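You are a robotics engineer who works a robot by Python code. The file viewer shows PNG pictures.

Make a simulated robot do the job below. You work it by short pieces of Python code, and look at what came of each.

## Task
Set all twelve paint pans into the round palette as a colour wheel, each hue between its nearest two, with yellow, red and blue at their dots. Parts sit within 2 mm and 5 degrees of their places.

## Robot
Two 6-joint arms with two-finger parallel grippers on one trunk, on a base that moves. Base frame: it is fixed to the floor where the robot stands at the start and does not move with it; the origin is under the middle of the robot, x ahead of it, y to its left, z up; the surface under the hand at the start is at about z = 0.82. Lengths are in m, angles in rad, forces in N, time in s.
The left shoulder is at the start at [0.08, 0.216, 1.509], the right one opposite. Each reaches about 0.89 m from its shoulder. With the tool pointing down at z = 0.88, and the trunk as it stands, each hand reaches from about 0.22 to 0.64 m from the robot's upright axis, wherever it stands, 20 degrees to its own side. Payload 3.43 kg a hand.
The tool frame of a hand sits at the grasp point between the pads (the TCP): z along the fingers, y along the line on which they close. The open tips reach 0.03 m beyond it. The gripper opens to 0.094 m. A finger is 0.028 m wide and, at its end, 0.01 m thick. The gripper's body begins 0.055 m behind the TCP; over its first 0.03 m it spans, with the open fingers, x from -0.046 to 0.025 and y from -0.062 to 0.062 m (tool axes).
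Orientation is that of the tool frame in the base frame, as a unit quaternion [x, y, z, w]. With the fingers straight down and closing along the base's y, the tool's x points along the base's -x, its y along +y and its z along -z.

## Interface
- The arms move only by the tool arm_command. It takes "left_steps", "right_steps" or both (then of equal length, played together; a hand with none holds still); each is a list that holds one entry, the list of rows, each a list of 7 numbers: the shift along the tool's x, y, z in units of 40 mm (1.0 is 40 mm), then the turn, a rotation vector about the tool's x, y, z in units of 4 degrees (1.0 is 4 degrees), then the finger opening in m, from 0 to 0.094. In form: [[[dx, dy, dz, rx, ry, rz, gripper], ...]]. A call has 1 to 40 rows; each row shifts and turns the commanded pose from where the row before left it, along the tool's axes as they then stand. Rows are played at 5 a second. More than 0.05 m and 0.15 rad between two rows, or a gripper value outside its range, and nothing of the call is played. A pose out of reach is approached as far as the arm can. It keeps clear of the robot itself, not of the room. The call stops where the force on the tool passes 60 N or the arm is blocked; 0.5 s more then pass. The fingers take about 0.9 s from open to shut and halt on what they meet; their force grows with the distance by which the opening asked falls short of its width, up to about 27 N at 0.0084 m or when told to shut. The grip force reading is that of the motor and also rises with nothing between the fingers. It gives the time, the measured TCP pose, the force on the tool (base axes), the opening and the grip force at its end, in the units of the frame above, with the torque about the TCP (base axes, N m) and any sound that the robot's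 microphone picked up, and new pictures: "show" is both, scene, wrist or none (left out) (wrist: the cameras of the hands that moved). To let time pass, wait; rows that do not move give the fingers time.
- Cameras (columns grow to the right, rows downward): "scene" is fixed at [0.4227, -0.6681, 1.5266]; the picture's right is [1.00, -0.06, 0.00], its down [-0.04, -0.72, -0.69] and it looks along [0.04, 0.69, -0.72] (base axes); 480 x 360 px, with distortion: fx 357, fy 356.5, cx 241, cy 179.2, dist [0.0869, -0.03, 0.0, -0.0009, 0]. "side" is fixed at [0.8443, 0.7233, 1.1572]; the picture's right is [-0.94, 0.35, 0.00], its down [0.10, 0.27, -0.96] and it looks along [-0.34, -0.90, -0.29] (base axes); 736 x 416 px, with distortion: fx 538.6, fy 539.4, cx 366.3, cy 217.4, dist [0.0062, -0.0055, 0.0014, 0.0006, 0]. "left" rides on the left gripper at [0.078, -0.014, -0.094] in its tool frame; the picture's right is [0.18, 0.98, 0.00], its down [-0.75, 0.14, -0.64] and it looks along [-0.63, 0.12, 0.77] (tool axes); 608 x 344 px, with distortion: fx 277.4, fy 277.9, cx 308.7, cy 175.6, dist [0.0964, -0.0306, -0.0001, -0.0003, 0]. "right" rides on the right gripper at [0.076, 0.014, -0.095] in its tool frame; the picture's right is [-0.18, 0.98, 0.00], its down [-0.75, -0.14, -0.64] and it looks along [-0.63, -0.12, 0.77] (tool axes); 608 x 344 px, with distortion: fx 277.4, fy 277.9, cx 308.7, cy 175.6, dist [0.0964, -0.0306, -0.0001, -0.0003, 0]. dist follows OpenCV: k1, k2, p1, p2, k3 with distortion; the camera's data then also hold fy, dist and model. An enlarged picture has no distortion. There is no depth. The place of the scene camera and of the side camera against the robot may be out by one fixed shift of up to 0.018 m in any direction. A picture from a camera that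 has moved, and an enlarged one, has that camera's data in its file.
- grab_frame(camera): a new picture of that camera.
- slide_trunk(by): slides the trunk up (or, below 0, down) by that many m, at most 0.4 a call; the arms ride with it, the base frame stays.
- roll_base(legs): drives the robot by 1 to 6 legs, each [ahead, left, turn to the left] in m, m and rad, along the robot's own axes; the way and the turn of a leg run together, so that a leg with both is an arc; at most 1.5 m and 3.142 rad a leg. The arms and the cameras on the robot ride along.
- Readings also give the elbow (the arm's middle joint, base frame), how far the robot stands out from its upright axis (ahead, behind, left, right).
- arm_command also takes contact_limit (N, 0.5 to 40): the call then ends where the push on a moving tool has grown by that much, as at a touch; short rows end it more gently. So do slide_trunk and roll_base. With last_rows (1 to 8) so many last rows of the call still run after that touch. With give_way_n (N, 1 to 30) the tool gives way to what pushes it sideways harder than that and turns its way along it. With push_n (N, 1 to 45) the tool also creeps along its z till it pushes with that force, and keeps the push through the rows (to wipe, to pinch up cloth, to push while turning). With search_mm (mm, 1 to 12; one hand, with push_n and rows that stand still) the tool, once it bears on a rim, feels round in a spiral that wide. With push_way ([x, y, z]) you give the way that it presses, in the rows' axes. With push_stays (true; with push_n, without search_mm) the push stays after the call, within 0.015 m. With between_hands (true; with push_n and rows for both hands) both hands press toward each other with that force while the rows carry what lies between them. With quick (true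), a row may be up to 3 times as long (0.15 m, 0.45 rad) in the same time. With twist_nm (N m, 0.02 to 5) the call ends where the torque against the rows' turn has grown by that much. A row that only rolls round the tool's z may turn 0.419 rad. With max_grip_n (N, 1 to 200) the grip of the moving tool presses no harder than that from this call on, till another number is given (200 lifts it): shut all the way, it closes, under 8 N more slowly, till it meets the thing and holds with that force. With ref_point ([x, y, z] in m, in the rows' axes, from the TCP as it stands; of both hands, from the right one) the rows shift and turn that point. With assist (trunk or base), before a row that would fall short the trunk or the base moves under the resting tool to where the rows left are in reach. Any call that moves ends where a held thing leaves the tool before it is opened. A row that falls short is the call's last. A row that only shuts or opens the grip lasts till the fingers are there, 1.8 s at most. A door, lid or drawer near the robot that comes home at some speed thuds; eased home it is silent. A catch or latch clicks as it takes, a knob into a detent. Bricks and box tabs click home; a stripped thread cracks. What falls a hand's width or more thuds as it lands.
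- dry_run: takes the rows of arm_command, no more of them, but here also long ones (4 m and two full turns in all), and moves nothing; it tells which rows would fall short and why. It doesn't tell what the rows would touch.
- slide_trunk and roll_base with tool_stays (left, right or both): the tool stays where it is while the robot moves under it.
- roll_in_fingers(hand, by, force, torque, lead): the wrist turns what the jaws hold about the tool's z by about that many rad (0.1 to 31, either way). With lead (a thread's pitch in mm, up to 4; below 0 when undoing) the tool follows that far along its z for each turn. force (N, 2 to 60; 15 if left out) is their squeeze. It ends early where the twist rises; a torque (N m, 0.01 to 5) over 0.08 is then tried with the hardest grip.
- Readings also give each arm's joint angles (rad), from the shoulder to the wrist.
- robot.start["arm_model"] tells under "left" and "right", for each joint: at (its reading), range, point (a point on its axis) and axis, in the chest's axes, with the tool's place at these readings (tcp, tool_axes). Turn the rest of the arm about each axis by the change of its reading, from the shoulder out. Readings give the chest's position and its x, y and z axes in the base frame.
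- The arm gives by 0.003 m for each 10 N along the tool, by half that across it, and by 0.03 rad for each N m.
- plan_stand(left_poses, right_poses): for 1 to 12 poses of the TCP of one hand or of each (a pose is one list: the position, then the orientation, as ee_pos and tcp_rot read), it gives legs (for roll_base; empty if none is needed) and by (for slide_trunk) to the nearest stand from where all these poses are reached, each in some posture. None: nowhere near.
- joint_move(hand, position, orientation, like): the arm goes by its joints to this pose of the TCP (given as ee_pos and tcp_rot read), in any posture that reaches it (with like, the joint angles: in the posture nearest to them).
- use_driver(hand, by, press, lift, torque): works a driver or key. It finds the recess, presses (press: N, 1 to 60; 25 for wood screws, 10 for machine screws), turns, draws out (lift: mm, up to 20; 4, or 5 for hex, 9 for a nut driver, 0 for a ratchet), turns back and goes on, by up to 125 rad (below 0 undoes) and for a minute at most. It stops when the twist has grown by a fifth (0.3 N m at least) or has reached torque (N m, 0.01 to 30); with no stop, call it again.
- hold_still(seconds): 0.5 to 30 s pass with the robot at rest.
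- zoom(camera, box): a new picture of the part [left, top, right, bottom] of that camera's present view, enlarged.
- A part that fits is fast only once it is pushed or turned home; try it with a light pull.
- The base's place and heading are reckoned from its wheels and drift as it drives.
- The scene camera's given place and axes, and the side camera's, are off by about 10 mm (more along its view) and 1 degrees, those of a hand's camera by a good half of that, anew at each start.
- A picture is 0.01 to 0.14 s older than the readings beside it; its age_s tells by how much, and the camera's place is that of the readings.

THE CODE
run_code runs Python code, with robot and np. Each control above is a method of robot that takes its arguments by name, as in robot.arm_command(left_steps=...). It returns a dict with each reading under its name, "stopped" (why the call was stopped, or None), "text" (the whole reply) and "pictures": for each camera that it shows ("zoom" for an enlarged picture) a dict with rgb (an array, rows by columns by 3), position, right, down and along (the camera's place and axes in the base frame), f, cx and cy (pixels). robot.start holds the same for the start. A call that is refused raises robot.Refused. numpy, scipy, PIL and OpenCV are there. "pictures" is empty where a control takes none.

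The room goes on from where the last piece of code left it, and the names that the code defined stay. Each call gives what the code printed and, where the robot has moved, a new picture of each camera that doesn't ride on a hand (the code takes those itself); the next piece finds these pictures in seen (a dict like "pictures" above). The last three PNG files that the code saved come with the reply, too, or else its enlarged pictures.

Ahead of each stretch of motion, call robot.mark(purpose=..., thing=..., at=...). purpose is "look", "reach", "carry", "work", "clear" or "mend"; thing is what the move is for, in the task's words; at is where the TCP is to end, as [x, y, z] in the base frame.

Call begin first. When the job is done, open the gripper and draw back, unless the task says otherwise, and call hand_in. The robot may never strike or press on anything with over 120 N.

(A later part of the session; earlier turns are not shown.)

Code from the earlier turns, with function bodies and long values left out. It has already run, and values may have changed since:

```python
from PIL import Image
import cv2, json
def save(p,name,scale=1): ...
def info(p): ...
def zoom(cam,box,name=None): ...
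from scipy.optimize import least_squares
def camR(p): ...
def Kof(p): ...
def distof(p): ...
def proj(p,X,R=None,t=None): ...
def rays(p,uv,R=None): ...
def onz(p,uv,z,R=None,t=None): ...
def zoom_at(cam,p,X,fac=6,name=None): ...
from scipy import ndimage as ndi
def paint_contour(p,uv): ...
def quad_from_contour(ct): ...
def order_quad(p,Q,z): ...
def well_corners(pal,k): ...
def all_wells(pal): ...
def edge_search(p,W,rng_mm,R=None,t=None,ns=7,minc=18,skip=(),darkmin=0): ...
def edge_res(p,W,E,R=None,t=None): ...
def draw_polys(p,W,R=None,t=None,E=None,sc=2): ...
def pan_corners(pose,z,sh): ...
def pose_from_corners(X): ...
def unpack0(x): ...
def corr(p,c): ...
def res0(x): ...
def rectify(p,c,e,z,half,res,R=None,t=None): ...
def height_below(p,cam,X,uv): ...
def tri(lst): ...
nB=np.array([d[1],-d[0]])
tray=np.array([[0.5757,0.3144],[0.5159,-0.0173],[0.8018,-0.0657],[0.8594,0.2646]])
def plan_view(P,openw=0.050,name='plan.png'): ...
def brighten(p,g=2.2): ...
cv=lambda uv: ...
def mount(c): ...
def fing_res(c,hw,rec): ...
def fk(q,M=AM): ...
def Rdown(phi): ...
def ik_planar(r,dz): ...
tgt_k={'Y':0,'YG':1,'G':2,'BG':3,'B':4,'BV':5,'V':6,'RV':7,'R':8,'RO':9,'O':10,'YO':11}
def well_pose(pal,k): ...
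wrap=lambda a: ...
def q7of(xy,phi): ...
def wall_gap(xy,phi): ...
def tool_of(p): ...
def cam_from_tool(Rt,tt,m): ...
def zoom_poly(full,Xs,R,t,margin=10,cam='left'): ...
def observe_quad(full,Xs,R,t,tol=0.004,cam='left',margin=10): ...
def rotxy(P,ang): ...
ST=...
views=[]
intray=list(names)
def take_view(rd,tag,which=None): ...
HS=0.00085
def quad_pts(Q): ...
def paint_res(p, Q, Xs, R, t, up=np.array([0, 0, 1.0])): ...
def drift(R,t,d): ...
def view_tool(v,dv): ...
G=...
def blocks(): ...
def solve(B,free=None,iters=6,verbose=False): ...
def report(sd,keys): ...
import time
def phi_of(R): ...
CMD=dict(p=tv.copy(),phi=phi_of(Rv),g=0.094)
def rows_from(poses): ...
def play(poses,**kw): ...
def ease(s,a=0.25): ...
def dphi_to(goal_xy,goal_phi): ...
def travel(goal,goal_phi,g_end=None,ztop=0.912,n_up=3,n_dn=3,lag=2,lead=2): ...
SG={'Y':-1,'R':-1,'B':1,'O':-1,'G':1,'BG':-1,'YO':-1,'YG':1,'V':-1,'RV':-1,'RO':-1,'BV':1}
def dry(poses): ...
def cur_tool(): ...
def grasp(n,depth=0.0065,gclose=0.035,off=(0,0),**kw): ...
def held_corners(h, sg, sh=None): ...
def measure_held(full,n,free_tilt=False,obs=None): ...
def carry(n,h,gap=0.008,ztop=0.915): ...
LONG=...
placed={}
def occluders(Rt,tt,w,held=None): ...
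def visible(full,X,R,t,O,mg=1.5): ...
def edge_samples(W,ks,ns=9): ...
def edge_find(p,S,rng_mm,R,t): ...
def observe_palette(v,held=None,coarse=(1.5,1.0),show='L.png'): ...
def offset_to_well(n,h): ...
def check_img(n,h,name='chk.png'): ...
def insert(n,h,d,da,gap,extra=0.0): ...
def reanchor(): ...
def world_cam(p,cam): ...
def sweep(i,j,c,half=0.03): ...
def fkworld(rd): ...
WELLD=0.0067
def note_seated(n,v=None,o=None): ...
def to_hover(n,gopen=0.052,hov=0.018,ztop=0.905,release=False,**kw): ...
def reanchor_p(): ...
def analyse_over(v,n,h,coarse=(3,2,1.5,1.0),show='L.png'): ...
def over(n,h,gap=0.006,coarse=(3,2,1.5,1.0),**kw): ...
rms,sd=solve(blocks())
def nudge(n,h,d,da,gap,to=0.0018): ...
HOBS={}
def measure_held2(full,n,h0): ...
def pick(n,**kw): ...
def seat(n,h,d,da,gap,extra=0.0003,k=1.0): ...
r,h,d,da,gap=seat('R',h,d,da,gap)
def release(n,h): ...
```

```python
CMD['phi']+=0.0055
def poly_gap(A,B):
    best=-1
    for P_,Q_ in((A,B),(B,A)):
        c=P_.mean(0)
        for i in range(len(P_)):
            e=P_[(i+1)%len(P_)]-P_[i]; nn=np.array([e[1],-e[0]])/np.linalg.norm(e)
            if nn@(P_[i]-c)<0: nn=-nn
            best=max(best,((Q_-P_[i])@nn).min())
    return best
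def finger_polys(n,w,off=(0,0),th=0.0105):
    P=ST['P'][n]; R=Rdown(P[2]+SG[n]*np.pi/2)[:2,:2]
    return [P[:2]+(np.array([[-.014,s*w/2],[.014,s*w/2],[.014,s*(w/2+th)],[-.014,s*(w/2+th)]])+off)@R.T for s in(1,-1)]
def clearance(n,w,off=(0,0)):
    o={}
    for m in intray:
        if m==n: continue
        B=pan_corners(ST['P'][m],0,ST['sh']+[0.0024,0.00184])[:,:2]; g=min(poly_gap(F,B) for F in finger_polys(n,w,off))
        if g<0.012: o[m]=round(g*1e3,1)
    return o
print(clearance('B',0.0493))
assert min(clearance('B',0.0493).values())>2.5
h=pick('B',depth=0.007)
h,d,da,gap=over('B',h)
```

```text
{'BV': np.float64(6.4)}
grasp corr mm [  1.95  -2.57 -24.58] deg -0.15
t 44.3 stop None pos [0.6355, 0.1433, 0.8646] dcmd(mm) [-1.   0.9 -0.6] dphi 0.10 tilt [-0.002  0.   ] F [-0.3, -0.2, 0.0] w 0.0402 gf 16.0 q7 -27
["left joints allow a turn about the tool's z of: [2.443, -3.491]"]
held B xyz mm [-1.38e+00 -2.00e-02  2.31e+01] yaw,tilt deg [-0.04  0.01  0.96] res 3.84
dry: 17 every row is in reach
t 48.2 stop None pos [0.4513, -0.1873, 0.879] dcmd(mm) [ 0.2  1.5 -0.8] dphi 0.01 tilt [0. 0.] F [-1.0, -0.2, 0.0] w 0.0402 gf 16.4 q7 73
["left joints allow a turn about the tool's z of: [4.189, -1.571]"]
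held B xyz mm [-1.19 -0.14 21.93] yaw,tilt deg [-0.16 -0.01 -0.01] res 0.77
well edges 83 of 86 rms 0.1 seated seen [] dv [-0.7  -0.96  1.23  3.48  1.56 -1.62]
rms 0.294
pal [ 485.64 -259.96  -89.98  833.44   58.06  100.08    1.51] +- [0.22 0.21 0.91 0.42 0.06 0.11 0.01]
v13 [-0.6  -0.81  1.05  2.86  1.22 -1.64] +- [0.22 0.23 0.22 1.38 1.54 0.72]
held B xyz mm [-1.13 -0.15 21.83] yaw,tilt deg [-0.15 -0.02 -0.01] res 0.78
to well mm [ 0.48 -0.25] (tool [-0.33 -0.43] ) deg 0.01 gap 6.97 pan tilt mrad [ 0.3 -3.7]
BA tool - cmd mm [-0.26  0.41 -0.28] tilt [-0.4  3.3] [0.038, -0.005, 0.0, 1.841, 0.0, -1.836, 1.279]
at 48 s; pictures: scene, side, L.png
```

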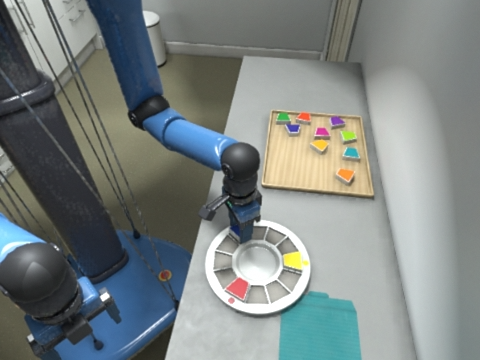

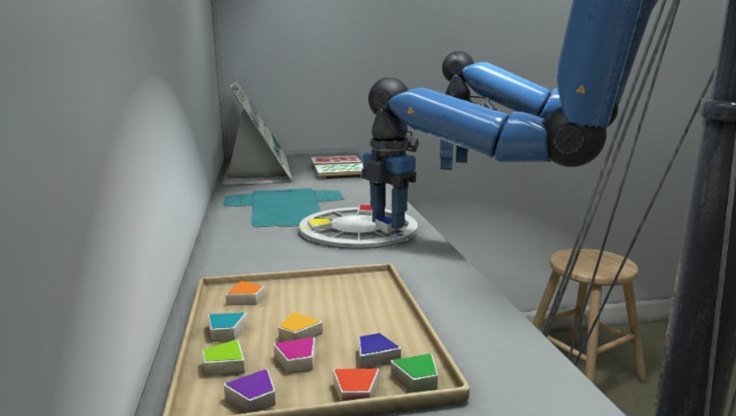

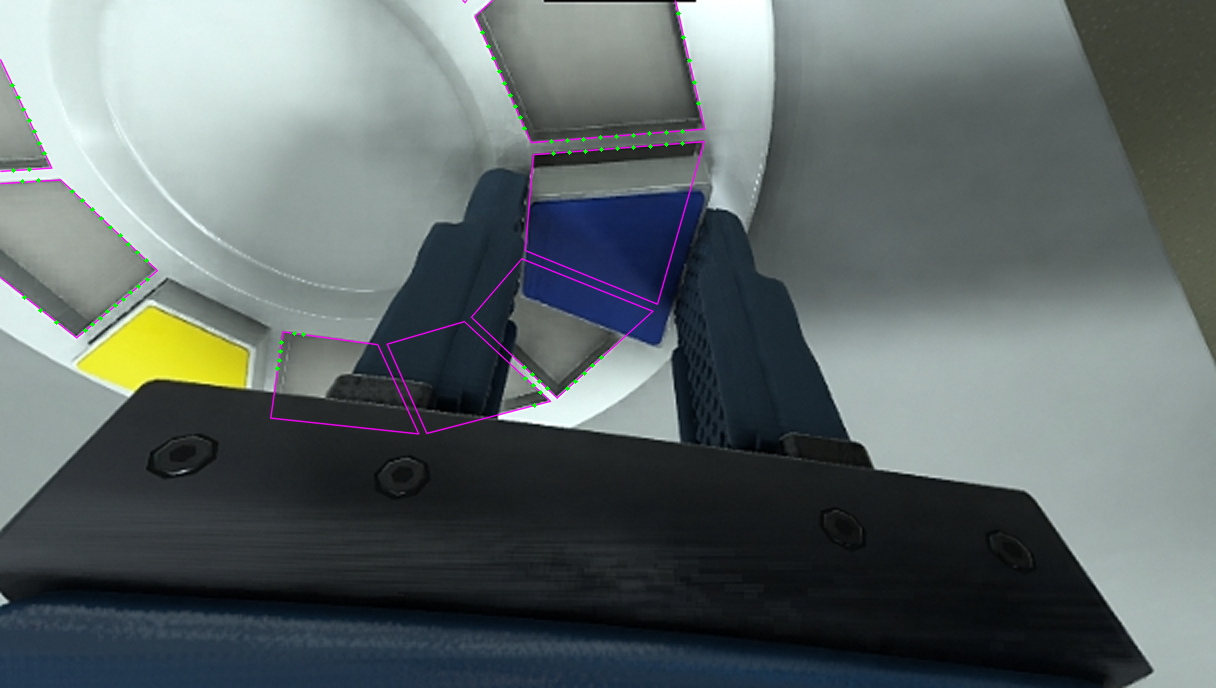

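```python
def set_in(n,h,d,da,gap):
    if gap>0.003: h,d,da,gap=nudge(n,h,d,da,gap)
    assert np.linalg.norm(d)<0.0015 and gap>0
    r,h,d,da,gap=seat(n,h,d,da,gap)
    globals().update(h=h,d=d,da=da,gap=gap)
    assert gap<-0.0045,'not in'
    release(n,h)
set_in('B',h,d,da,gap)
r,v=to_hover('O',gopen=0.052)
print(clearance('O',0.052))
```

```text
t 49.3 stop None pos [0.451, -0.1895, 0.8746] dcmd(mm) [-0.6 -0.4 -0.1] dphi -0.00 tilt [0. 0.] F [0.3, -0.4, -0.5] w 0.0402 gf 16.2 q7 73
["left joints allow a turn about the tool's z of: [4.189, -1.571]"]
held B xyz mm [-1.15 -0.13 21.86] yaw,tilt deg [-0.14 -0.01 -0.03] res 0.62
well edges 71 of 73 rms 0.1 seated seen [] dv [-0.48 -0.13  1.27  3.68  1.87 -0.57]
rms 0.293
pal [ 485.67 -259.95  -89.98  833.37   58.06  100.07    1.51] +- [0.22 0.2  0.91 0.42 0.06 0.11 0.01]
v14 [-0.41 -0.09  1.09  3.14  1.46 -0.67] +- [0.21 0.21 0.21 1.36 1.54 0.72]
held B xyz mm [-1.14 -0.13 21.84] yaw,tilt deg [-0.13 -0.02 -0.03] res 0.63
to well mm [0.21 0.9 ] (tool [-0.57  0.74] ) deg 0.03 gap 2.38 pan tilt mrad [-0.4 -3.8]
BA tool - cmd mm [-0.46 -0.51  0.24] tilt [-0.   3.3] [0.037, -0.003, 0.0, 1.824, 0.0, -1.82, 1.281]
t 50.6 stop None pos [0.4507, -0.1886, 0.8667] dcmd(mm) [-1.1 -0.4  1.4] dphi -0.02 tilt [0. 0.] F [-0.5, 0.4, 2.4] w 0.0402 gf 15.7 q7 73
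["left joints allow a turn about the tool's z of: [4.189, -1.571]"]
held B xyz mm [-1.17 -0.13 21.88] yaw,tilt deg [-0.12 -0.01 -0.03] res 0.69
well edges 49 of 49 rms 0.08 seated seen [] dv [0.05 0.56 0.36 5.   3.54 0.57]
rms 0.293
pal [ 485.68 -260.01  -89.9   833.31   58.06  100.07    1.51] +- [0.22 0.2  0.9  0.41 0.06 0.11 0.01]
v15 [0.03 0.5  0.3  4.64 3.03 0.49] +- [0.21 0.21 0.2  1.51 1.84 0.81]
held B xyz mm [-1.19 -0.13 21.92] yaw,tilt deg [-0.12 -0.02 -0.03] res 0.7
to well mm [ 0.01 -0.14] (tool [ 0.05 -0.13] ) deg 0.06 gap -6.73 pan tilt mrad [-0.6 -4.7]
BA tool - cmd mm [-0.5  -0.5   0.53] tilt [0.2 4.3] [0.038, -0.009, 0.0, 1.801, 0.0, -1.794, 1.278]
t 51.4 stop None pos [0.4507, -0.1886, 0.8662] dcmd(mm) [-0.6  0.1  0.4] dphi -0.02 tilt [0. 0.] F [0.2, -0.1, -1.3] w 0.0493 gf 0.1 q7 73
["left joints allow a turn about the tool's z of: [4.189, -1.571]"]
held B xyz mm [-1.15 -0.12 21.54] yaw,tilt deg [-0.2   0.03 -0.02] res 0.38
well edges 49 of 49 rms 0.06 seated seen [] dv [0.04 0.58 0.34 3.78 2.69 0.62]
held B xyz mm [-1.16 -0.12 21.57] yaw,tilt deg [-0.17  0.17 -0.06] res 0.23
to well mm [-0.02 -0.1 ] (tool [ 0.06 -0.08] ) deg 0.01 gap -6.83 pan tilt mrad [-3.8 -0.7]
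dry: 15 every row is in reach
t 54.7 stop None pos [0.7528, -0.0009, 0.8884] dcmd(mm) [-0.   0.2 -1.7] dphi -0.13 tilt [-0.004 -0.005] F [0.8, -1.2, 0.4] w 0.0523 gf 0.1 q7 62
["left joints allow a turn about the tool's z of: [4.014, -1.92]"]
seen ['O'] rms 0.291
m [-8.66  3.27 -2.97 -0.19 -2.29 -3.49] +- [0.23 0.18 0.41 0.96 1.04 0.91]
zp [842.1] +- [0.41]
v17 [ 0.23  0.19 -0.09 -0.24 -0.42  0.06] +- [0.32 0.35 0.28 3.57 3.39 1.95]
P_O [ 752.77   -1.19 -628.72] +- [0.3  0.31 2.96]
BA tool - cmd mm [ 0.77  0.74 -1.55] tilt [-3.1 -4.1]
{}
at 55 s; pictures: scene, side, L.png
```

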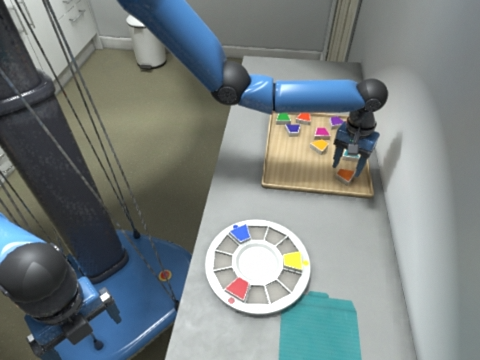

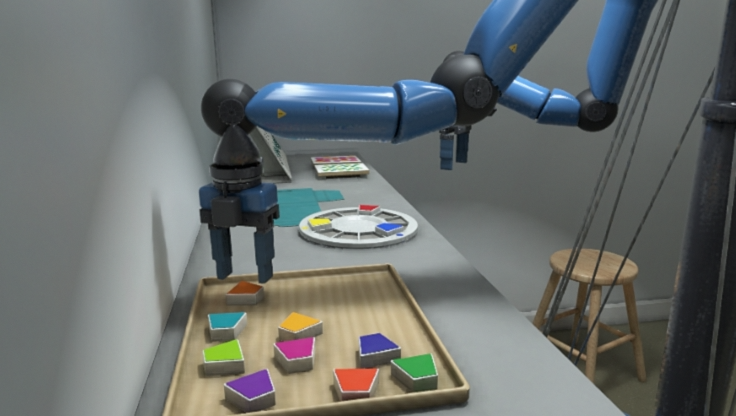

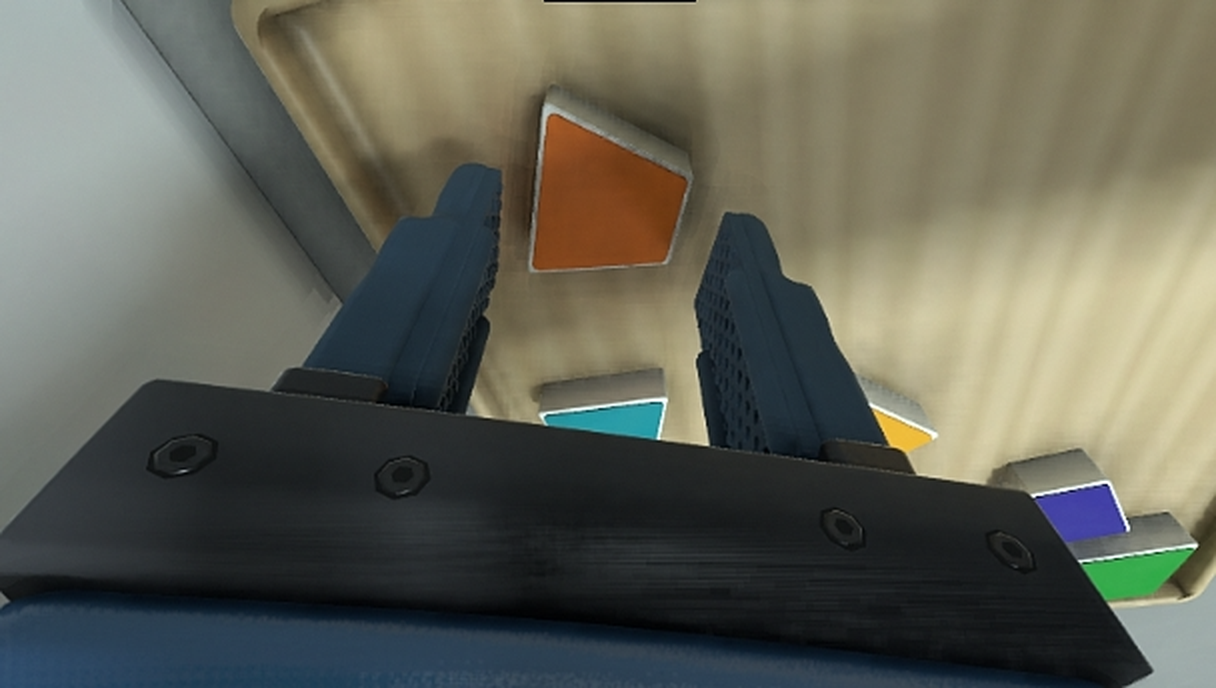

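```python
R,t=cam_from_tool(*cur_tool(),ST['m'])
a_=np.arctan2(nB[1],nB[0])+G['dr'][2]; nB2=np.array([np.cos(a_),np.sin(a_)])
wl=onz(v['full'],np.array([[122,3],[215,145],[322,290]])/2,0.821,R,t)[:,:2]; print('wall n',wl@nB2)
WALLN=min(0.838,(wl@nB2).min())
def wall_gap(xy,phi):
    R=Rdown(phi)[:2,:2]
    pts=np.array([[0.11,-0.04],[0.11,0.015],[-0.046,0.045],[-0.046,-0.045],[0.025,0.062],[0.025,-0.062],[-0.025,0.062],[-0.025,-0.062]])
    return WALLN-((np.array(xy[:2])+pts@R.T)@nB2).max()
def dry(poses):
    r=robot.dry_run(left_steps=[rows_from(poses)]); wg=min(wall_gap(p,ph) for p,ph,g in poses)
    print('dry:',len(poses),r['text'][:200],'wall gap %.3f'%wg)
    assert 'every row is in reach' in r['text'] and wg>0.008
h=pick('O',depth=0.007)
h,d,da,gap=over('O',h)
```

```text
wall n [0.84331079 0.84617448 0.8464701 ]
grasp corr mm [ -0.75  -0.7  -23.46] deg 0.12
t 56.7 stop None pos [0.7518, -0.0027, 0.8647] dcmd(mm) [-1.1 -1.6 -0.4] dphi -0.26 tilt [-0.003 -0.004] F [0.2, 0.4, 0.4] w 0.0402 gf 16.0 q7 62
["left joints allow a turn about the tool's z of: [4.014, -1.92]"]
held O xyz mm [-0.18 -0.15 23.16] yaw,tilt deg [-0.13 -0.05 -0.06] res 1.2
dry: 18 every row is in reach wall gap 0.031
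t 60.8 stop None pos [0.5162, -0.3322, 0.8805] dcmd(mm) [-2.5 -0.5  0.8] dphi 0.10 tilt [0.002 0.002] F [0.5, 0.4, -0.9] w 0.0402 gf 15.7 q7 79
["left joints allow a turn about the tool's z of: [4.363, -1.571]"]
held O xyz mm [-0.29 -0.14 23.36] yaw,tilt deg [-0.14 -0.06 -0.06] res 0.92
well edges 124 of 125 rms 0.1 seated seen [] dv [ 0.23  0.09  0.33  2.88  0.23 -1.46]
rms 0.286
pal [ 485.68 -260.06  -89.87  833.21   58.04  100.04    1.51] +- [0.21 0.19 0.86 0.4  0.06 0.1  0.01]
v18 [ 0.21  0.09  0.3   2.75  0.25 -1.34] +- [0.2  0.2  0.18 1.12 1.24 0.61]
held O xyz mm [-0.3  -0.14 23.38] yaw,tilt deg [-0.14 -0.06 -0.06] res 0.92
to well mm [1.65 0.83] (tool [-1.85  0.06] ) deg -0.04 gap 7.13 pan tilt mrad [-0.3 -5. ]
BA tool - cmd mm [-1.77 -1.07  1.32] tilt [-0.1  3.5] [-0.054, 0.433, 0.0, 1.257, 0.0, -1.689, 1.372]
at 61 s; pictures: scene, side, L.png
```

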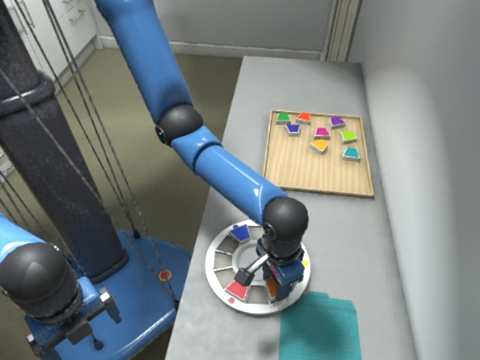

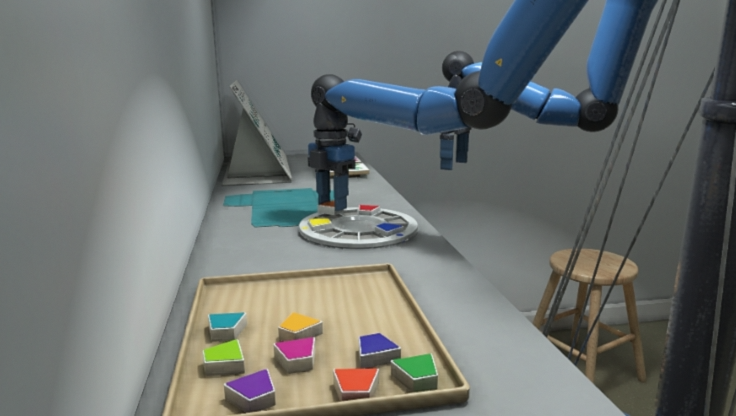

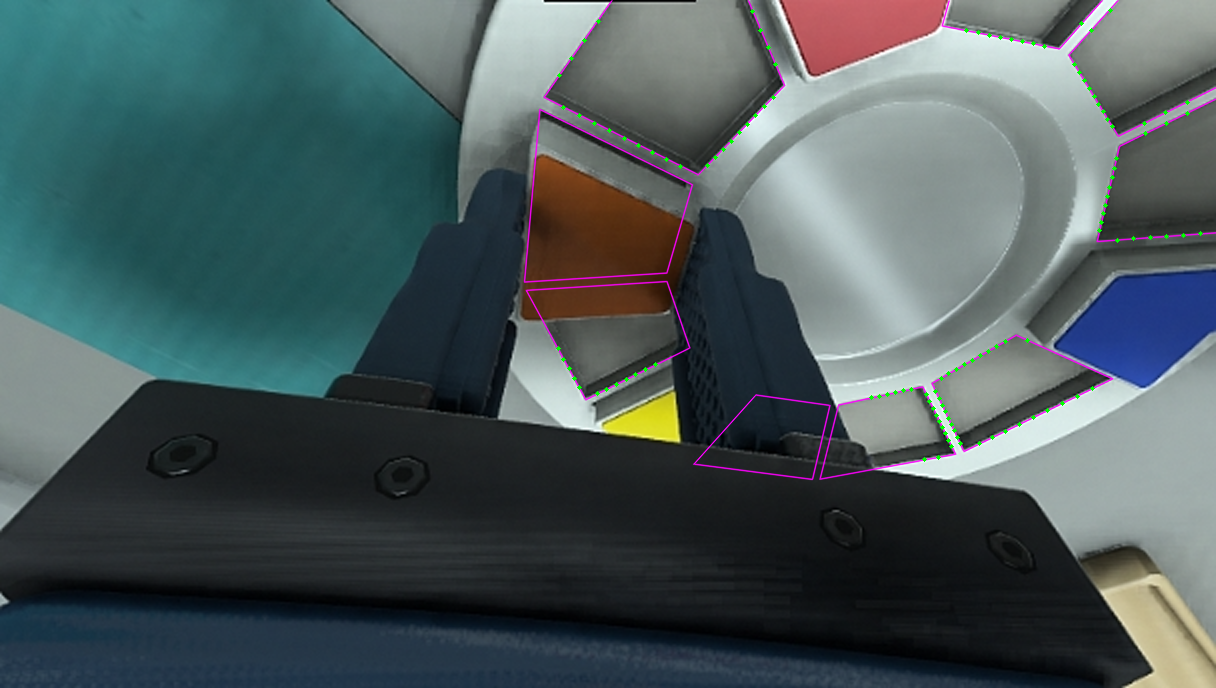

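```python
def slab_lines(Xs,t):
    A=Xs;B=np.roll(Xs,-1,0); up=np.array([0,0,1.]); nout=np.cross(B-A,up); hh=HS*((nout*(t-(A+B)/2)).sum(1)<0)
    return A+hh[:,None]*up,B+hh[:,None]*up
def pedge_res(p,Xs,E,R,t):
    A,B=slab_lines(Xs,t); U=proj(p,np.vstack([A,B]),R,t); i=E[:,0].astype(int); a=U[i]; T=U[4+i]-a; T/=np.linalg.norm(T,axis=1)[:,None]; D=E[:,1:]-a
    return T[:,0]*D[:,1]-T[:,1]*D[:,0]
def pedge_samples(Xs,t,ns=7):
    A,B=slab_lines(Xs,t)
    return np.array([(i,*(A[i]+s*(B[i]-A[i])),*((B[i]-A[i])/np.linalg.norm(B[i]-A[i]))) for i in range(4) for s in np.linspace(0.15,0.85,ns)])
def pedge_find(p,S,rng_mm,R,t):
    im=cv2.GaussianBlur(np.asarray(p['rgb']).astype(np.float32),(0,0),0.8); ch=im/(im.sum(2,keepdims=True)+15); H,Wd=ch.shape[:2]; out=[]
    X=S[:,1:4]; TT=S[:,4:7]; NI=np.c_[-TT[:,1],TT[:,0],0*TT[:,0]]
    for s,u0,u1,u2 in zip(S,proj(p,X,R,t),proj(p,X+1e-3*TT,R,t),proj(p,X+1e-3*NI,R,t)):
        ti=(u1-u0)/np.linalg.norm(u1-u0); n=np.array([-ti[1],ti[0]]); sc=n@(u2-u0)
        if sc<0: n=-n; sc=-sc
        r=max(rng_mm*sc,2.5); ss=np.arange(r+max(1.0*sc,2),-r,-0.25); pts=u0+ss[:,None]*n
        if pts.min()<3 or pts[:,0].max()>Wd-4 or pts[:,1].max()>H-4: continue
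        c=np.stack([np.mean([ndi.map_coordinates(ch[...,k],[(pts+o*ti)[:,1],(pts+o*ti)[:,0]],order=1) for o in(-1,0,1)],0) for k in range(3)],1)
        c0=c[:4].mean(0); g=np.linalg.norm(c0-c0.mean())
        if g<0.09: continue
        dd=np.linalg.norm(c-c0,axis=1)/g; j=np.argmax(dd>0.42)
        if j<5 or dd[j]<=0.42: continue
        sj=ss[j-1]+(0.42-dd[j-1])/(dd[j]-dd[j-1])*(ss[j]-ss[j-1]); out.append((s[0],*(u0+sj*n)))
    return np.array(out).reshape(-1,3)
def SX(n,g=None):
    g=G if g is None else g; return pan_corners(g['S_'+n],g['zs'][0],g['sh'])
def observe_palette(v,held=None,coarse=(1.5,1.0),show='L.png'):
    full=v['full']; W=all_wells(ST['pal']); w=v['rd']['left_grip_width']
    ks=[k for k in range(12) if k not in [tgt_k[n] for n in placed]]
    dv=np.zeros(6); S=edge_samples(W,ks) if ks else np.zeros((0,8))
    cam=lambda dv:cam_from_tool(*view_tool(v,dv),ST['m'])
    def vis(dv,mg):
        R,t=cam(dv); O=occluders(*view_tool(v,dv),w,held)
        Sv=S[visible(full,S[:,2:5],R,t,O,mg)] if len(S) else S; Ps={}
        for n in placed:
            s=pedge_samples(SX(n),t); s=s[visible(full,s[:,1:4],R,t,O[:2+(held is not None)],mg+2)]
            if len(s): Ps[n]=s
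        return R,t,Sv,Ps
    def fit(wo,po,dv):
        f=lambda x:np.concatenate([edge_res(p,W,E,*cam(x)) for p,E in wo if len(E)]+[x/np.array([0.002]*3+[0.006]*3)]+[pedge_res(p,SX(n),E,*cam(x))*0.6 for n,p,E in po if len(E)])
        return least_squares(f,dv,loss='cauchy',f_scale=1.0,x_scale=1e-3).x
    for rng in coarse:
        R,t,Sv,Ps=vis(dv,3)
        dv=fit([(full,edge_find(full,Sv,rng,R,t))] if len(Sv) else [],[(n,full,pedge_find(full,s,rng,R,t)) for n,s in Ps.items()],dv)
    R,t,Sv,Ps=vis(dv,2); wo=[];po=[]
    for x0 in range(0,608,152):
        for y0 in range(0,258,86):
            ins=lambda X:(lambda U:(U[:,0]>=x0)&(U[:,0]<x0+152)&(U[:,1]>=y0)&(U[:,1]<y0+86))(proj(full,X,R,t))
            a=Sv[ins(Sv[:,2:5])] if len(Sv) else Sv; b={n:s[ins(s[:,1:4])] for n,s in Ps.items()}
            if len(a)+sum(len(s) for s in b.values())<2: continue
            p=zoom('left',[max(0,x0-8),max(0,y0-6),min(608,x0+160),y0+92])
            if len(a): wo.append((p,edge_find(p,a,0.7,R,t)))
            po+=[(n,p,pedge_find(p,s,0.8,R,t)) for n,s in b.items() if len(s)]
    wo=[o for o in wo if len(o[1])]; po=[o for o in po if len(o[2])]
    dv=fit(wo,po,dv); R,t=cam(dv)
    wo=[(p,E[abs(edge_res(p,W,E,R,t))<2]) for p,E in wo]; v['wells']=[o for o in wo if len(o[1])]
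    po=[(n,p,E[abs(pedge_res(p,SX(n),E,R,t))<3]) for n,p,E in po]; v['pedges']=[o for o in po if len(o[2])]
    rw=np.concatenate([[0]]+[edge_res(p,W,E,R,t) for p,E in v['wells']]); rp=np.concatenate([[0]]+[pedge_res(p,SX(n),E,R,t) for n,p,E in v['pedges']])
    print('well edges',len(rw)-1,'of',len(Sv),'rms',rw.std().round(2),'| pan edges',len(rp)-1,'of',sum(len(s) for s in Ps.values()),'rms',rp.std().round(2),'dv',(dv*1e3).round(2))
    if show:
        pts=[proj(full,onz(p,E[:,2:],ST['pal'][3],R,t),R,t) for p,E in v['wells']]+[proj(full,onz(p,E[:,1:],G['zs'][0],R,t),R,t) for n,p,E in v['pedges']]
        U=np.vstack(pts); Image.fromarray(draw_polys(full,W[ks] if ks else [],R,t,np.c_[U*0,U])).save(show)
    return dv
_blocks0=blocks
def blocks():
    B=_blocks0()
    for i,v in enumerate(views):
        k='v%d'%i; vc=lambda g,v=v,k=k:cam_from_tool(*view_tool(v,g[k]),g['m'])
        for n,p,E in v.get('pedges',[]):
            B.append(([k,'m','S_'+n,'zs','sh'],lambda g,n=n,p=p,E=E,vc=vc:pedge_res(p,SX(n,g),E,*vc(g))/1.5))
    return B
_solve0=solve
def solve(B,free=None,iters=6,verbose=False,full=False):
    if free is None and not full:
        i=len(views)-1; free=['v%d'%i]+['P_'+n for n in views[i]['pans']]+['S_'+n for n in placed]
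        B=[b for b in B if any(k in free for k in b[0])]
    return _solve0(B,free,iters,verbose)
t0=time.time(); rms,sd=solve(blocks(),full=True); print(rms,time.time()-t0)
h,d,da,gap=analyse_over(views[-1],'O',h)
set_in('O',h,d,da,gap)
```

```text
0.28602250413144714 1.9707872867584229
held O xyz mm [-0.3  -0.13 23.37] yaw,tilt deg [-0.12 -0.06 -0.05] res 0.86
well edges 123 of 125 rms 0.11 | pan edges 34 of 34 rms 1.36 dv [ 0.2   0.09  0.31  2.79  0.12 -1.32]
rms 0.404
pal [ 485.68 -260.06  -89.87  833.21   58.04  100.04    1.51] +- 
v18 [ 0.21  0.08  0.3   3.    0.25 -1.22] +- [0.06 0.04 0.09 0.6  0.73 0.32]
held O xyz mm [-0.3  -0.13 23.37] yaw,tilt deg [-0.12 -0.06 -0.05] res 0.86
to well mm [1.66 0.83] (tool [-1.85  0.06] ) deg -0.03 gap 7.14 pan tilt mrad [-0.2 -5.1]
BA tool - cmd mm [-1.77 -1.08  1.32] tilt [-0.1  3.8] [-0.054, 0.433, 0.0, 1.257, 0.0, -1.689, 1.372]
t 61.6 stop None pos [0.5182, -0.3316, 0.8751] dcmd(mm) [-2.1 -0.7  0.7] dphi 0.14 tilt [-0.001  0.004] F [0.4, -0.5, -0.4] w 0.0402 gf 16.1 q7 78
["left joints allow a turn about the tool's z of: [4.363, -1.571]"]
held O xyz mm [-0.3  -0.13 23.37] yaw,tilt deg [-0.14 -0.07 -0.06] res 0.86
well edges 125 of 127 rms 0.12 | pan edges 29 of 29 rms 1.26 dv [ 0.44 -0.19  0.56  2.37  1.53 -1.27]
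rms 0.479
pal [ 485.68 -260.06  -89.87  833.21   58.04  100.04    1.51] +- 
v19 [ 0.44 -0.19  0.55  2.55  1.61 -1.2 ] +- [0.05 0.04 0.09 0.57 0.73 0.3 ]
held O xyz mm [-0.3  -0.13 23.37] yaw,tilt deg [-0.14 -0.07 -0.06] res 0.86
to well mm [-0.76  0.24] (tool [0.59 0.54] ) deg -0.06 gap 1.84 pan tilt mrad [-0.1 -5.6]
BA tool - cmd mm [-1.   -1.33  1.36] tilt [-0.5  4.1] [-0.049, 0.436, 0.0, 1.234, 0.0, -1.672, 1.368]
t 62.9 stop None pos [0.519, -0.3332, 0.8674] dcmd(mm) [-0.6 -2.6  1.9] dphi 0.18 tilt [-0.     0.002] F [-0.8, -1.0, 0.4] w 0.0402 gf 15.8 q7 78
["left joints allow a turn about the tool's z of: [4.363, -1.571]"]
held O xyz mm [-0.31 -0.13 23.37] yaw,tilt deg [-0.12 -0.06 -0.06] res 0.87
well edges 104 of 106 rms 0.09 | pan edges 25 of 25 rms 0.84 dv [ 0.01  1.28 -0.52  2.62 -0.11 -0.62]
rms 0.537
pal [ 485.68 -260.06  -89.87  833.21   58.04  100.04    1.51] +- 
v20 [ 0.01  1.27 -0.5   2.6  -0.1  -0.61] +- [0.05 0.04 0.09 0.6  0.74 0.37]
held O xyz mm [-0.31 -0.13 23.37] yaw,tilt deg [-0.12 -0.06 -0.06] res 0.87
to well mm [-0.22  0.28] (tool [0.08 0.34] ) deg -0.01 gap -6.36 pan tilt mrad [ 0.1 -3.8]
BA tool - cmd mm [-0.78 -1.54  1.99] tilt [-0.6  2.3] [-0.049, 0.435, 0.0, 1.211, 0.002, -1.646, 1.367]
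t 63.9 stop None pos [0.5191, -0.3299, 0.8663] dcmd(mm) [ 0.3  2.3 -1.2] dphi -0.27 tilt [-0.002 -0.   ] F [-0.4, -0.4, -0.6] w 0.0491 gf 0.0 q7 78
["left joints allow a turn about the tool's z of: [4.363, -1.571]"]
held O xyz mm [ 0.71 -0.82 22.69] yaw,tilt deg [-0.22  0.   -0.06] res 0.51
well edges 102 of 104 rms 0.09 | pan edges 25 of 25 rms 0.74 dv [ 0.38 -0.36  0.21  2.62  1.8   0.84]
held O xyz mm [ 0.68 -0.82 22.76] yaw,tilt deg [-0.24 -0.05 -0.21] res 0.46
to well mm [-0.    0.02] (tool [-0.01  0.02] ) deg 0.36 gap -6.95 pan tilt mrad [-1.  -3.4]
at 64 s; pictures: scene, side, L.png
```

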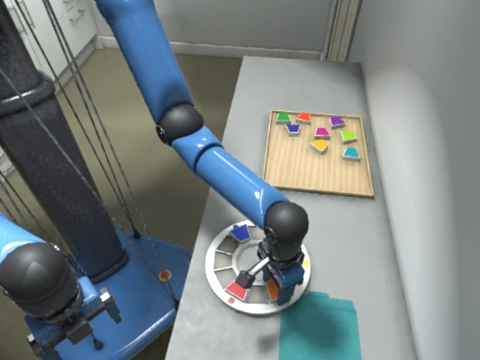

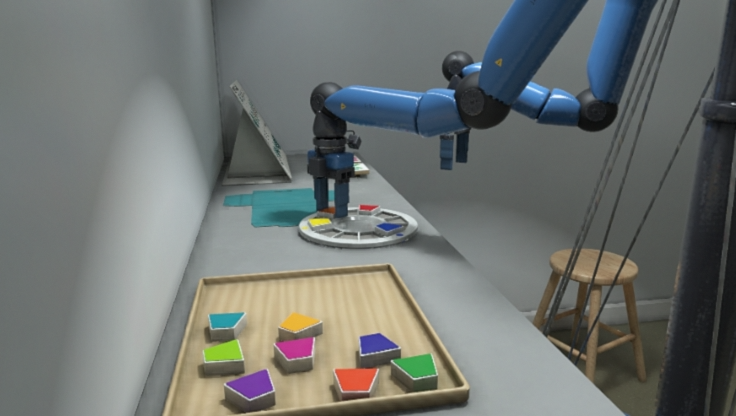

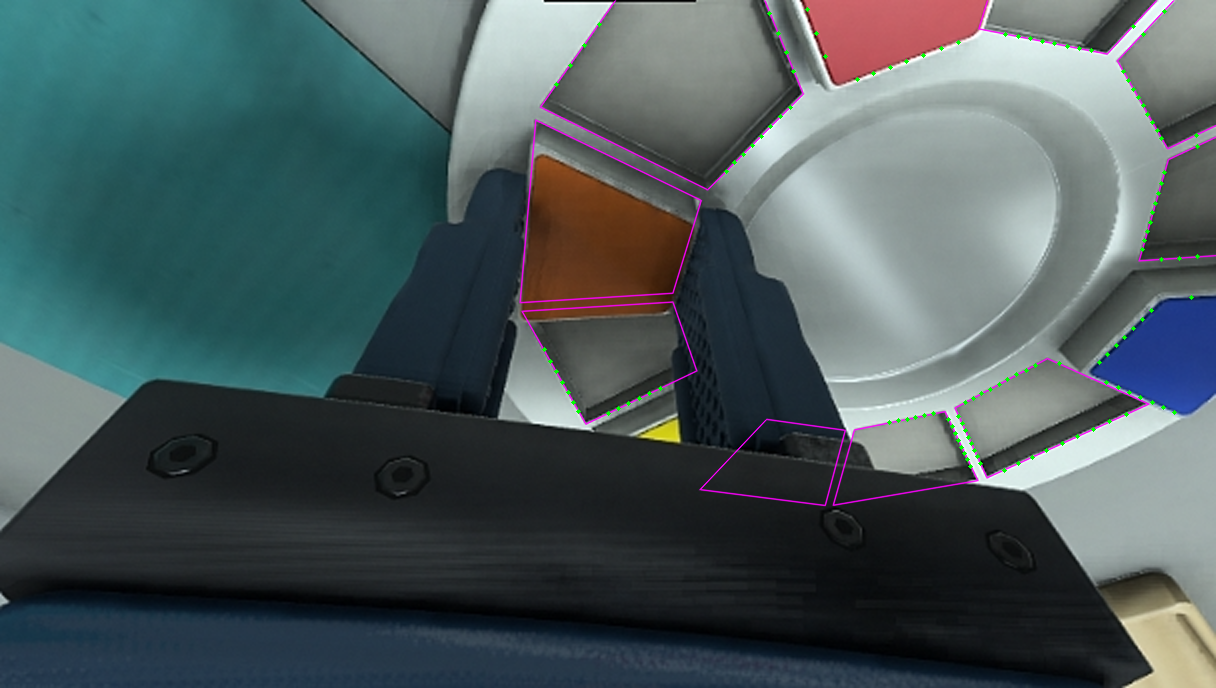

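```python
rms,sd=solve(blocks(),full=True); print(rms); report(sd,['m','zp','zs','sh','pal']+['S_'+n for n in placed])
tr=np.array([rotxy(np.r_[x+[0.0,0.0],0],G['dr'][2])[:2] for x in tray]); u=tr[3]-tr[0]; u/=np.linalg.norm(u); tdir=np.array([-u[1],u[0]])
print(u,tdir,tr@tdir)
O0=ST['P']['RO'][:2].copy()
ps=zoom('side',[320,360,480,416]); pc=zoom('scene',[268,102,348,140])
iv={vv['tag']:i for i,vv in enumerate(views)}
srcs=[('side',ps,world_cam(ps,'side')),('scene',pc,world_cam(pc,'scene'))]
for tag in('afterturn','lowered','hover_B'):
    i=iv[tag]; srcs.append((tag,views[i]['pans']['RO'][0],cam_from_tool(*view_tool(views[i],G['v%d'%i]),ST['m'])))
i=iv['afterturn']; srcs.append(('aftG',views[i]['pans']['G'][0],cam_from_tool(*view_tool(views[i],G['v%d'%i]),ST['m'])))
ims=[]
for tag,p,(R,t) in srcs:
    im=rectify(p,O0+0.02*tdir-0.02*u,u,0.838,0.07,0.0002,R,t)[200:480].copy()
    im=(np.clip(im/255*1.2,0,1)**(1/1.3)*255).astype(np.uint8)
    for k in range(0,280,25): im[k,::6]=(255,0,0) if k==150 else (0,0,255)
    cv2.putText(im,tag,(5,20),0,0.7,(255,0,255),2); ims.append(im)
    print(tag,'cam t,z',((t[:2]-O0)@tdir).round(4),t[2].round(4))
Image.fromarray(np.vstack([np.hstack(ims[i:i+2]) for i in(0,2,4)])).resize((1820,1092)).save('rim.png')
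```

```text
0.2798941686974948
m [-8.69  3.24 -2.93 -0.72 -2.26 -3.16] +- [0.22 0.17 0.41 0.87 0.93 0.86]
zp [841.98] +- [0.41]
zs [843.32] +- [0.4]
sh [38.22 25.02] +- [0.04 0.03]
pal [ 485.61 -260.12  -90.06  833.2    58.01   99.99    1.51] +- [0.2  0.17 0.82 0.39 0.05 0.09 0.01]
S_Y [ 564.32 -267.07  -90.02] +- [0.21 0.19 2.33]
S_R [ 440.1  -325.13 4099.38] +- [0.23 0.2  2.16]
S_B [ 452.68 -188.22 2003.75] +- [0.2  0.19 2.12]
S_O [ 518.89 -331.82 5139.  ] +- [0.23 0.2  2.34]
[ 0.98282995 -0.18451368] [0.18451368 0.98282995] [0.40920036 0.07215656 0.07391584 0.40920036]
side cam t,z 0.4737 1.1596
scene cam t,z -0.9838 1.5621
afterturn cam t,z -0.0981 1.1316
lowered cam t,z -0.0974 1.0232
hover_B cam t,z -0.1308 0.9861
aftG cam t,z -0.0981 1.1316
at 64 s; pictures: rim.png
```

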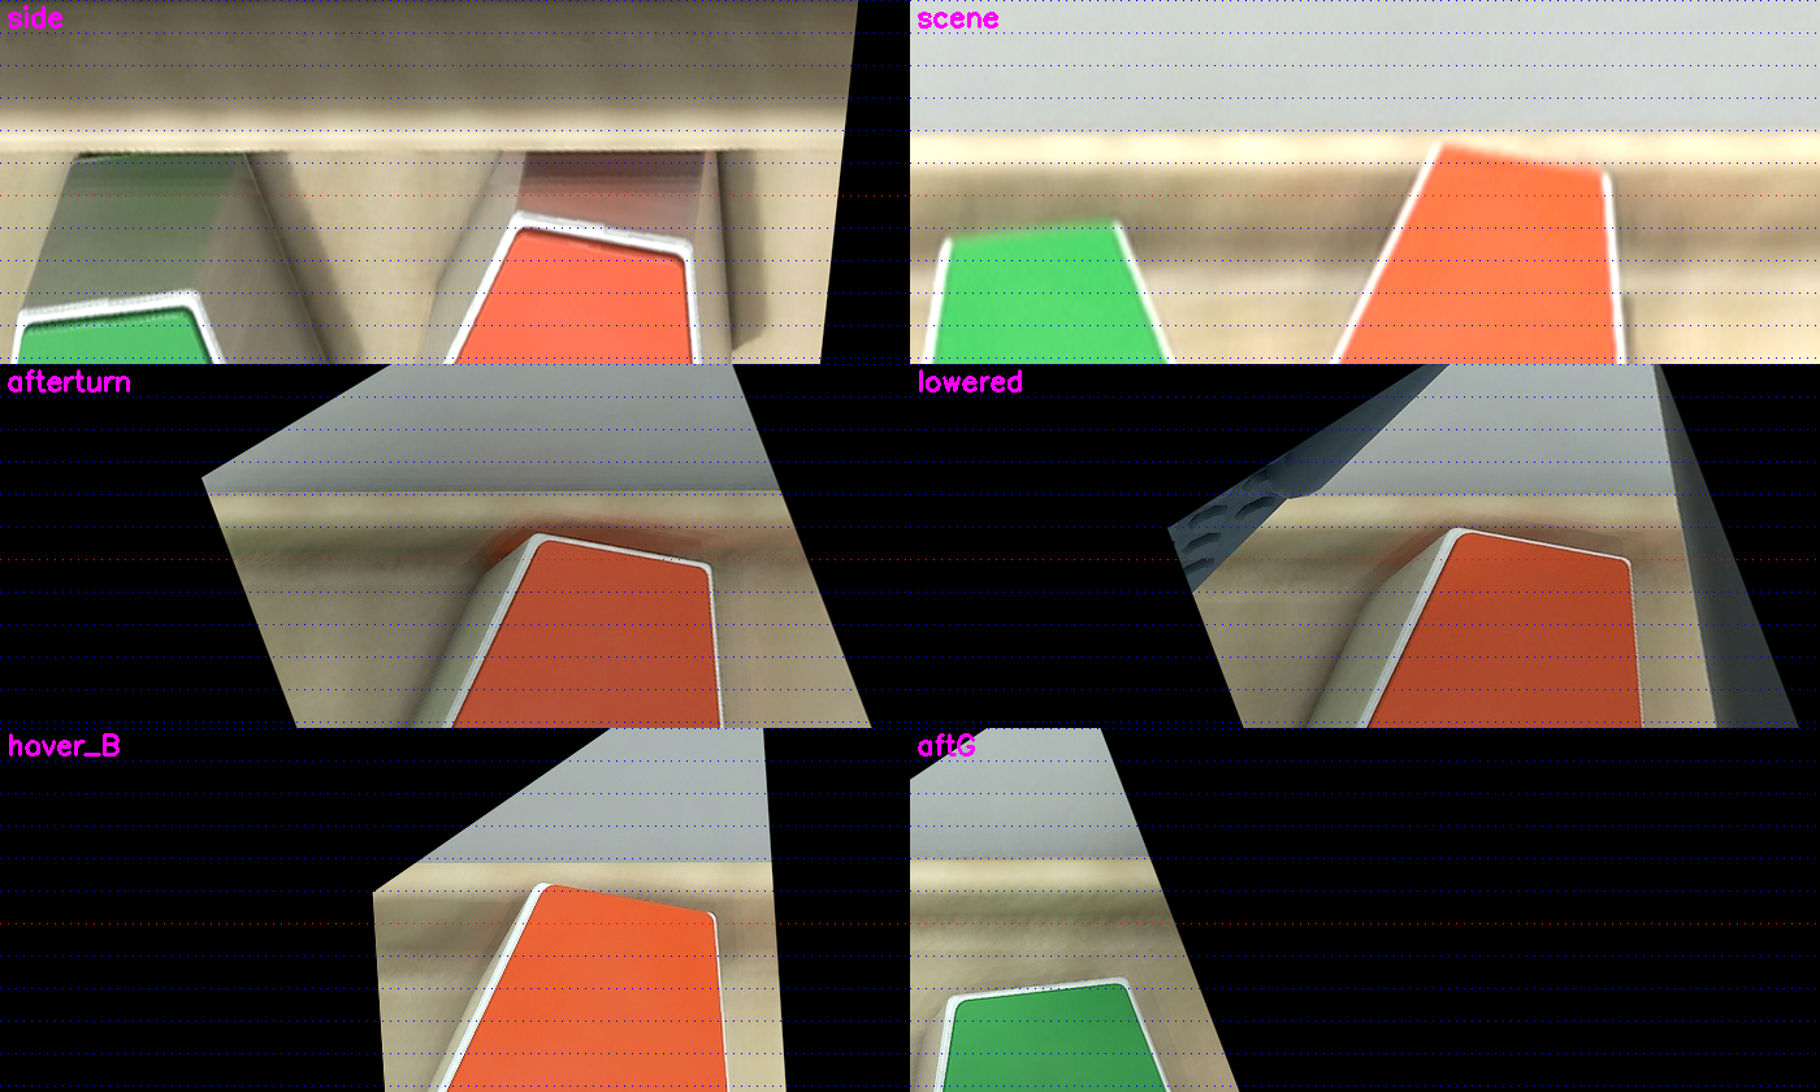

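```python
RIMT=O0@tdir+0.0247
def rim_gap(n,w,off=(0,0)): return round(min(RIMT-(F@tdir).max() for F in finger_polys(n,w,off,0.010))*1e3,1)
for n in('G','V','RO'): print(n,[(w,rim_gap(n,w)) for w in(0.0406,0.045,0.047,0.05)],clearance(n,0.047))
tr_far=tr[2]@u; print('YG to far rim',(tr[3]@u-0.003-max((F@u).max() for F in finger_polys('YG',0.05))).round(4), 'G to near rim', (min((F@u).min() for F in finger_polys('G',0.05))-tr[0]@u).round(4))
for n in('BG','YO','YG','RV','BV'): print(n,clearance(n,0.05))
r,v=to_hover('G',gopen=0.0465,hov=0.012)
zs=zoom('side',[350,310,480,416],'zs.png')
```

```text
G [(0.0406, np.float64(4.4)), (0.045, np.float64(2.2)), (0.047, np.float64(1.3)), (0.05, np.float64(-0.2))] {'BV': np.float64(6.4)}
V [(0.0406, np.float64(1.7)), (0.045, np.float64(-0.3)), (0.047, np.float64(-1.2)), (0.05, np.float64(-2.6))] {}
RO [(0.0406, np.float64(-7.6)), (0.045, np.float64(-9.8)), (0.047, np.float64(-10.8)), (0.05, np.float64(-12.2))] {}
YG to far rim -0.0023 G to near rim 0.0252
BG {}
YO {'RV': np.float64(7.4)}
YG {}
RV {'YO': np.float64(2.5)}
BV {'G': np.float64(4.5)}
dry: 28 every row is in reach wall gap 0.162
t 69.9 stop None pos [0.6146, 0.269, 0.8827] dcmd(mm) [-1.2  0.2 -1.3] dphi -0.21 tilt [-0.004  0.   ] F [-0.3, 0.5, 0.3] w 0.0461 gf 0.0 q7 149
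["left joints allow a turn about the tool's z of: [5.585, -0.349]"]
seen ['BV', 'G'] rms 0.539
m [-8.69  3.24 -2.93 -0.72 -2.26 -3.16] +- 
zp [841.98] +- 
v22 [ 0.5  -0.52  0.53  0.5   3.46  5.02] +- [0.13 0.1  0.13 2.12 2.78 1.13]
P_G [  615.83   268.83 -1645.96] +- [0.03 0.03 1.35]
BA tool - cmd mm [-0.6  -0.1  -0.49] tilt [-7.9  2.7]
at 70 s; pictures: scene, side, L.png, zs.png
```

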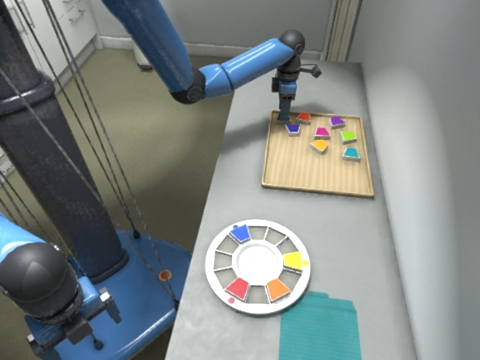

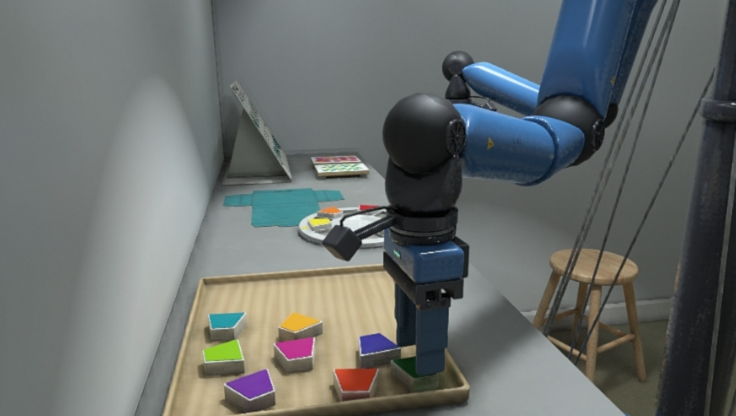

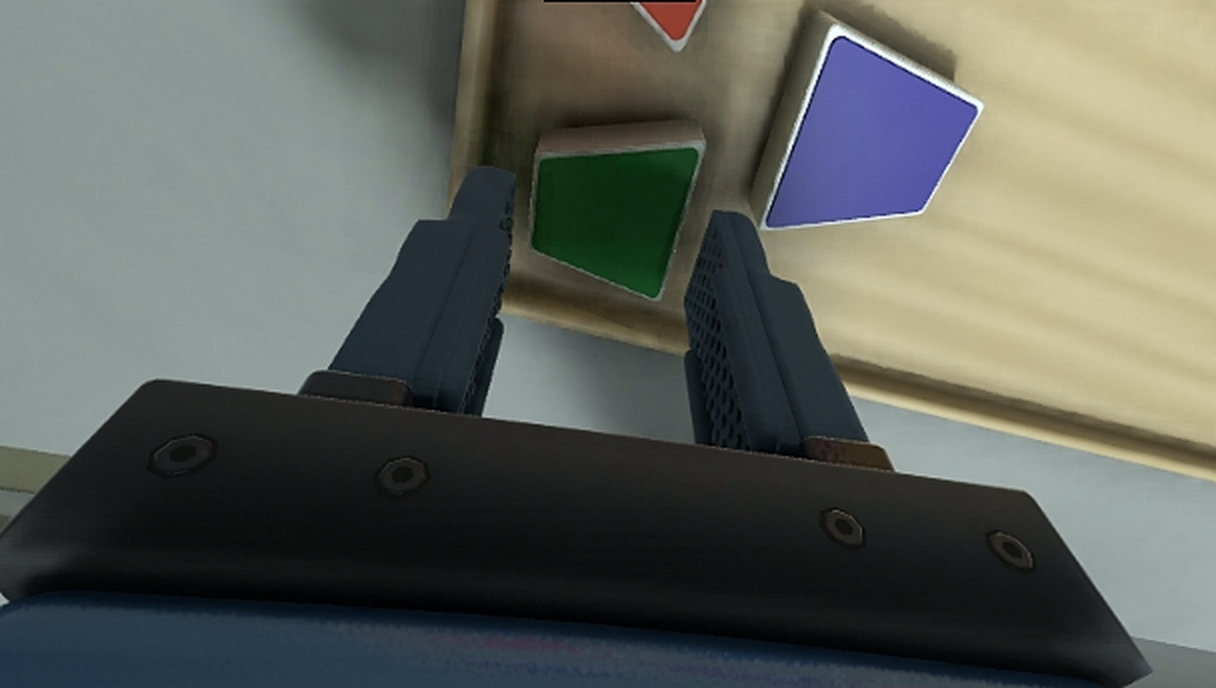

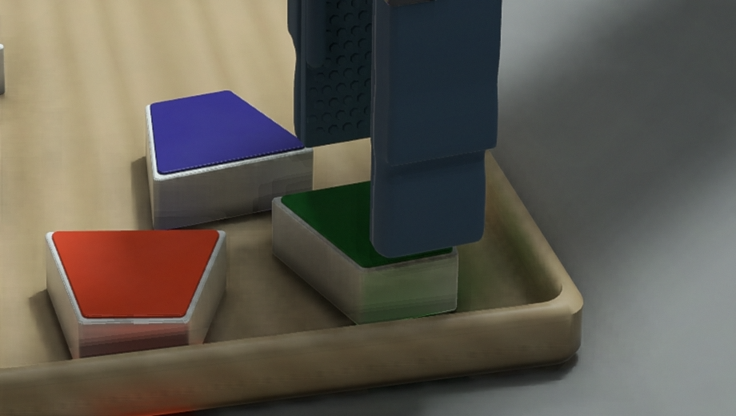

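```python
def grasp(n,depth=0.0065,gclose=0.035,off=(0,0),careful=False):
    Rv,tv=cur_tool(); P=ST['P'][n]
    phi_t=P[2]+SG[n]*np.pi/2; dphi=wrap(phi_t-phi_of(Rv))
    tip=tv+Rv@[0,0,0.03]
    d=np.array([P[0],P[1],ST['zp']-depth])+Rdown(phi_t)@[off[0],off[1],0]-tip
    print('grasp corr mm',(d*1e3).round(2),'deg',np.degrees(dphi).round(2))
    assert np.linalg.norm(d[:2])<0.006 and abs(dphi)<0.1 and -0.04<d[2]<0
    p0=CMD['p'].copy();ph0=CMD['phi'];g=CMD['g']
    poses=[(p0+d*[a,a,b],ph0+a*dphi,g) for a,b in([(0.6,0.15),(1,0.5),(1,0.85),(1,1)] if not careful else [(0.8,0.15),(1,0.4),(1,0.65),(1,0.85),(1,1)])]
    close=[(p0+d,ph0+dphi,gclose)]*2
    if not careful: return play(poses+close)
    r=play(poses,contact_limit=4); assert r['stopped'] is None
    return play(close[:1])
h=pick('G',depth=0.0063,off=(0,0.0005),careful=True)
h,d,da,gap=over('G',h)
```

```text
grasp corr mm [  0.82  -0.45 -17.81] deg 0.11
t 71.3 stop None pos [0.6163, 0.2684, 0.864] dcmd(mm) [ 0.3  0.1 -1.7] dphi -0.32 tilt [-0.004  0.   ] F [-0.4, -0.5, -0.7] w 0.0461 gf 0.2 q7 150
["left joints allow a turn about the tool's z of: [5.585, -0.349]"]
t 72.2 stop None pos [0.6161, 0.2683, 0.864] dcmd(mm) [ 0.1  0.  -1.7] dphi -0.32 tilt [ 0.002 -0.   ] F [-0.1, 0.2, -0.3] w 0.0404 gf 15.9 q7 150
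["left joints allow a turn about the tool's z of: [5.585, -0.349]"]
held G xyz mm [ 0.2  -0.37 21.91] yaw,tilt deg [0.03 0.02 0.51] res 4.21
dry: 38 every row is in reach wall gap 0.165
t 80.1 stop None pos [0.5318, -0.196, 0.8785] dcmd(mm) [ 0.3 -0.6  0.1] dphi -0.15 tilt [-0.002 -0.006] F [0.6, 0.8, 1.0] w 0.0404 gf 15.5 q7 6
["left joints allow a turn about the tool's z of: [2.967, -2.793]"]
held: no fit, earlier outline used 1.0694279291409983
held G xyz mm [ 0.2  -0.37 21.91] yaw,tilt deg [0.03 0.02 0.51] res 4.21
well edges 71 of 73 rms 0.19 | pan edges 19 of 19 rms 0.81 dv [-0.37  0.14  0.15  0.65  6.26 -2.25]
rms 0.311
pal [ 485.61 -260.12  -90.06  833.2    58.01   99.99    1.51] +- 
v23 [-0.4   0.14  0.14  0.38  5.45 -2.19] +- [0.08 0.04 0.15 1.13 1.39 0.41]
held G xyz mm [ 0.2  -0.37 21.91] yaw,tilt deg [0.03 0.02 0.51] res 4.21
to well mm [-0.29  0.92] (tool [0.77 0.58] ) deg 0.24 gap 6.53 pan tilt mrad [11.4  0.4]
BA tool - cmd mm [ 0.57 -0.8   0.53] tilt [-3.9 -5.4] [0.175, 0.168, 0.0, 1.634, 0.005, -1.798, 0.096]
at 80 s; pictures: scene, side, L.png
```

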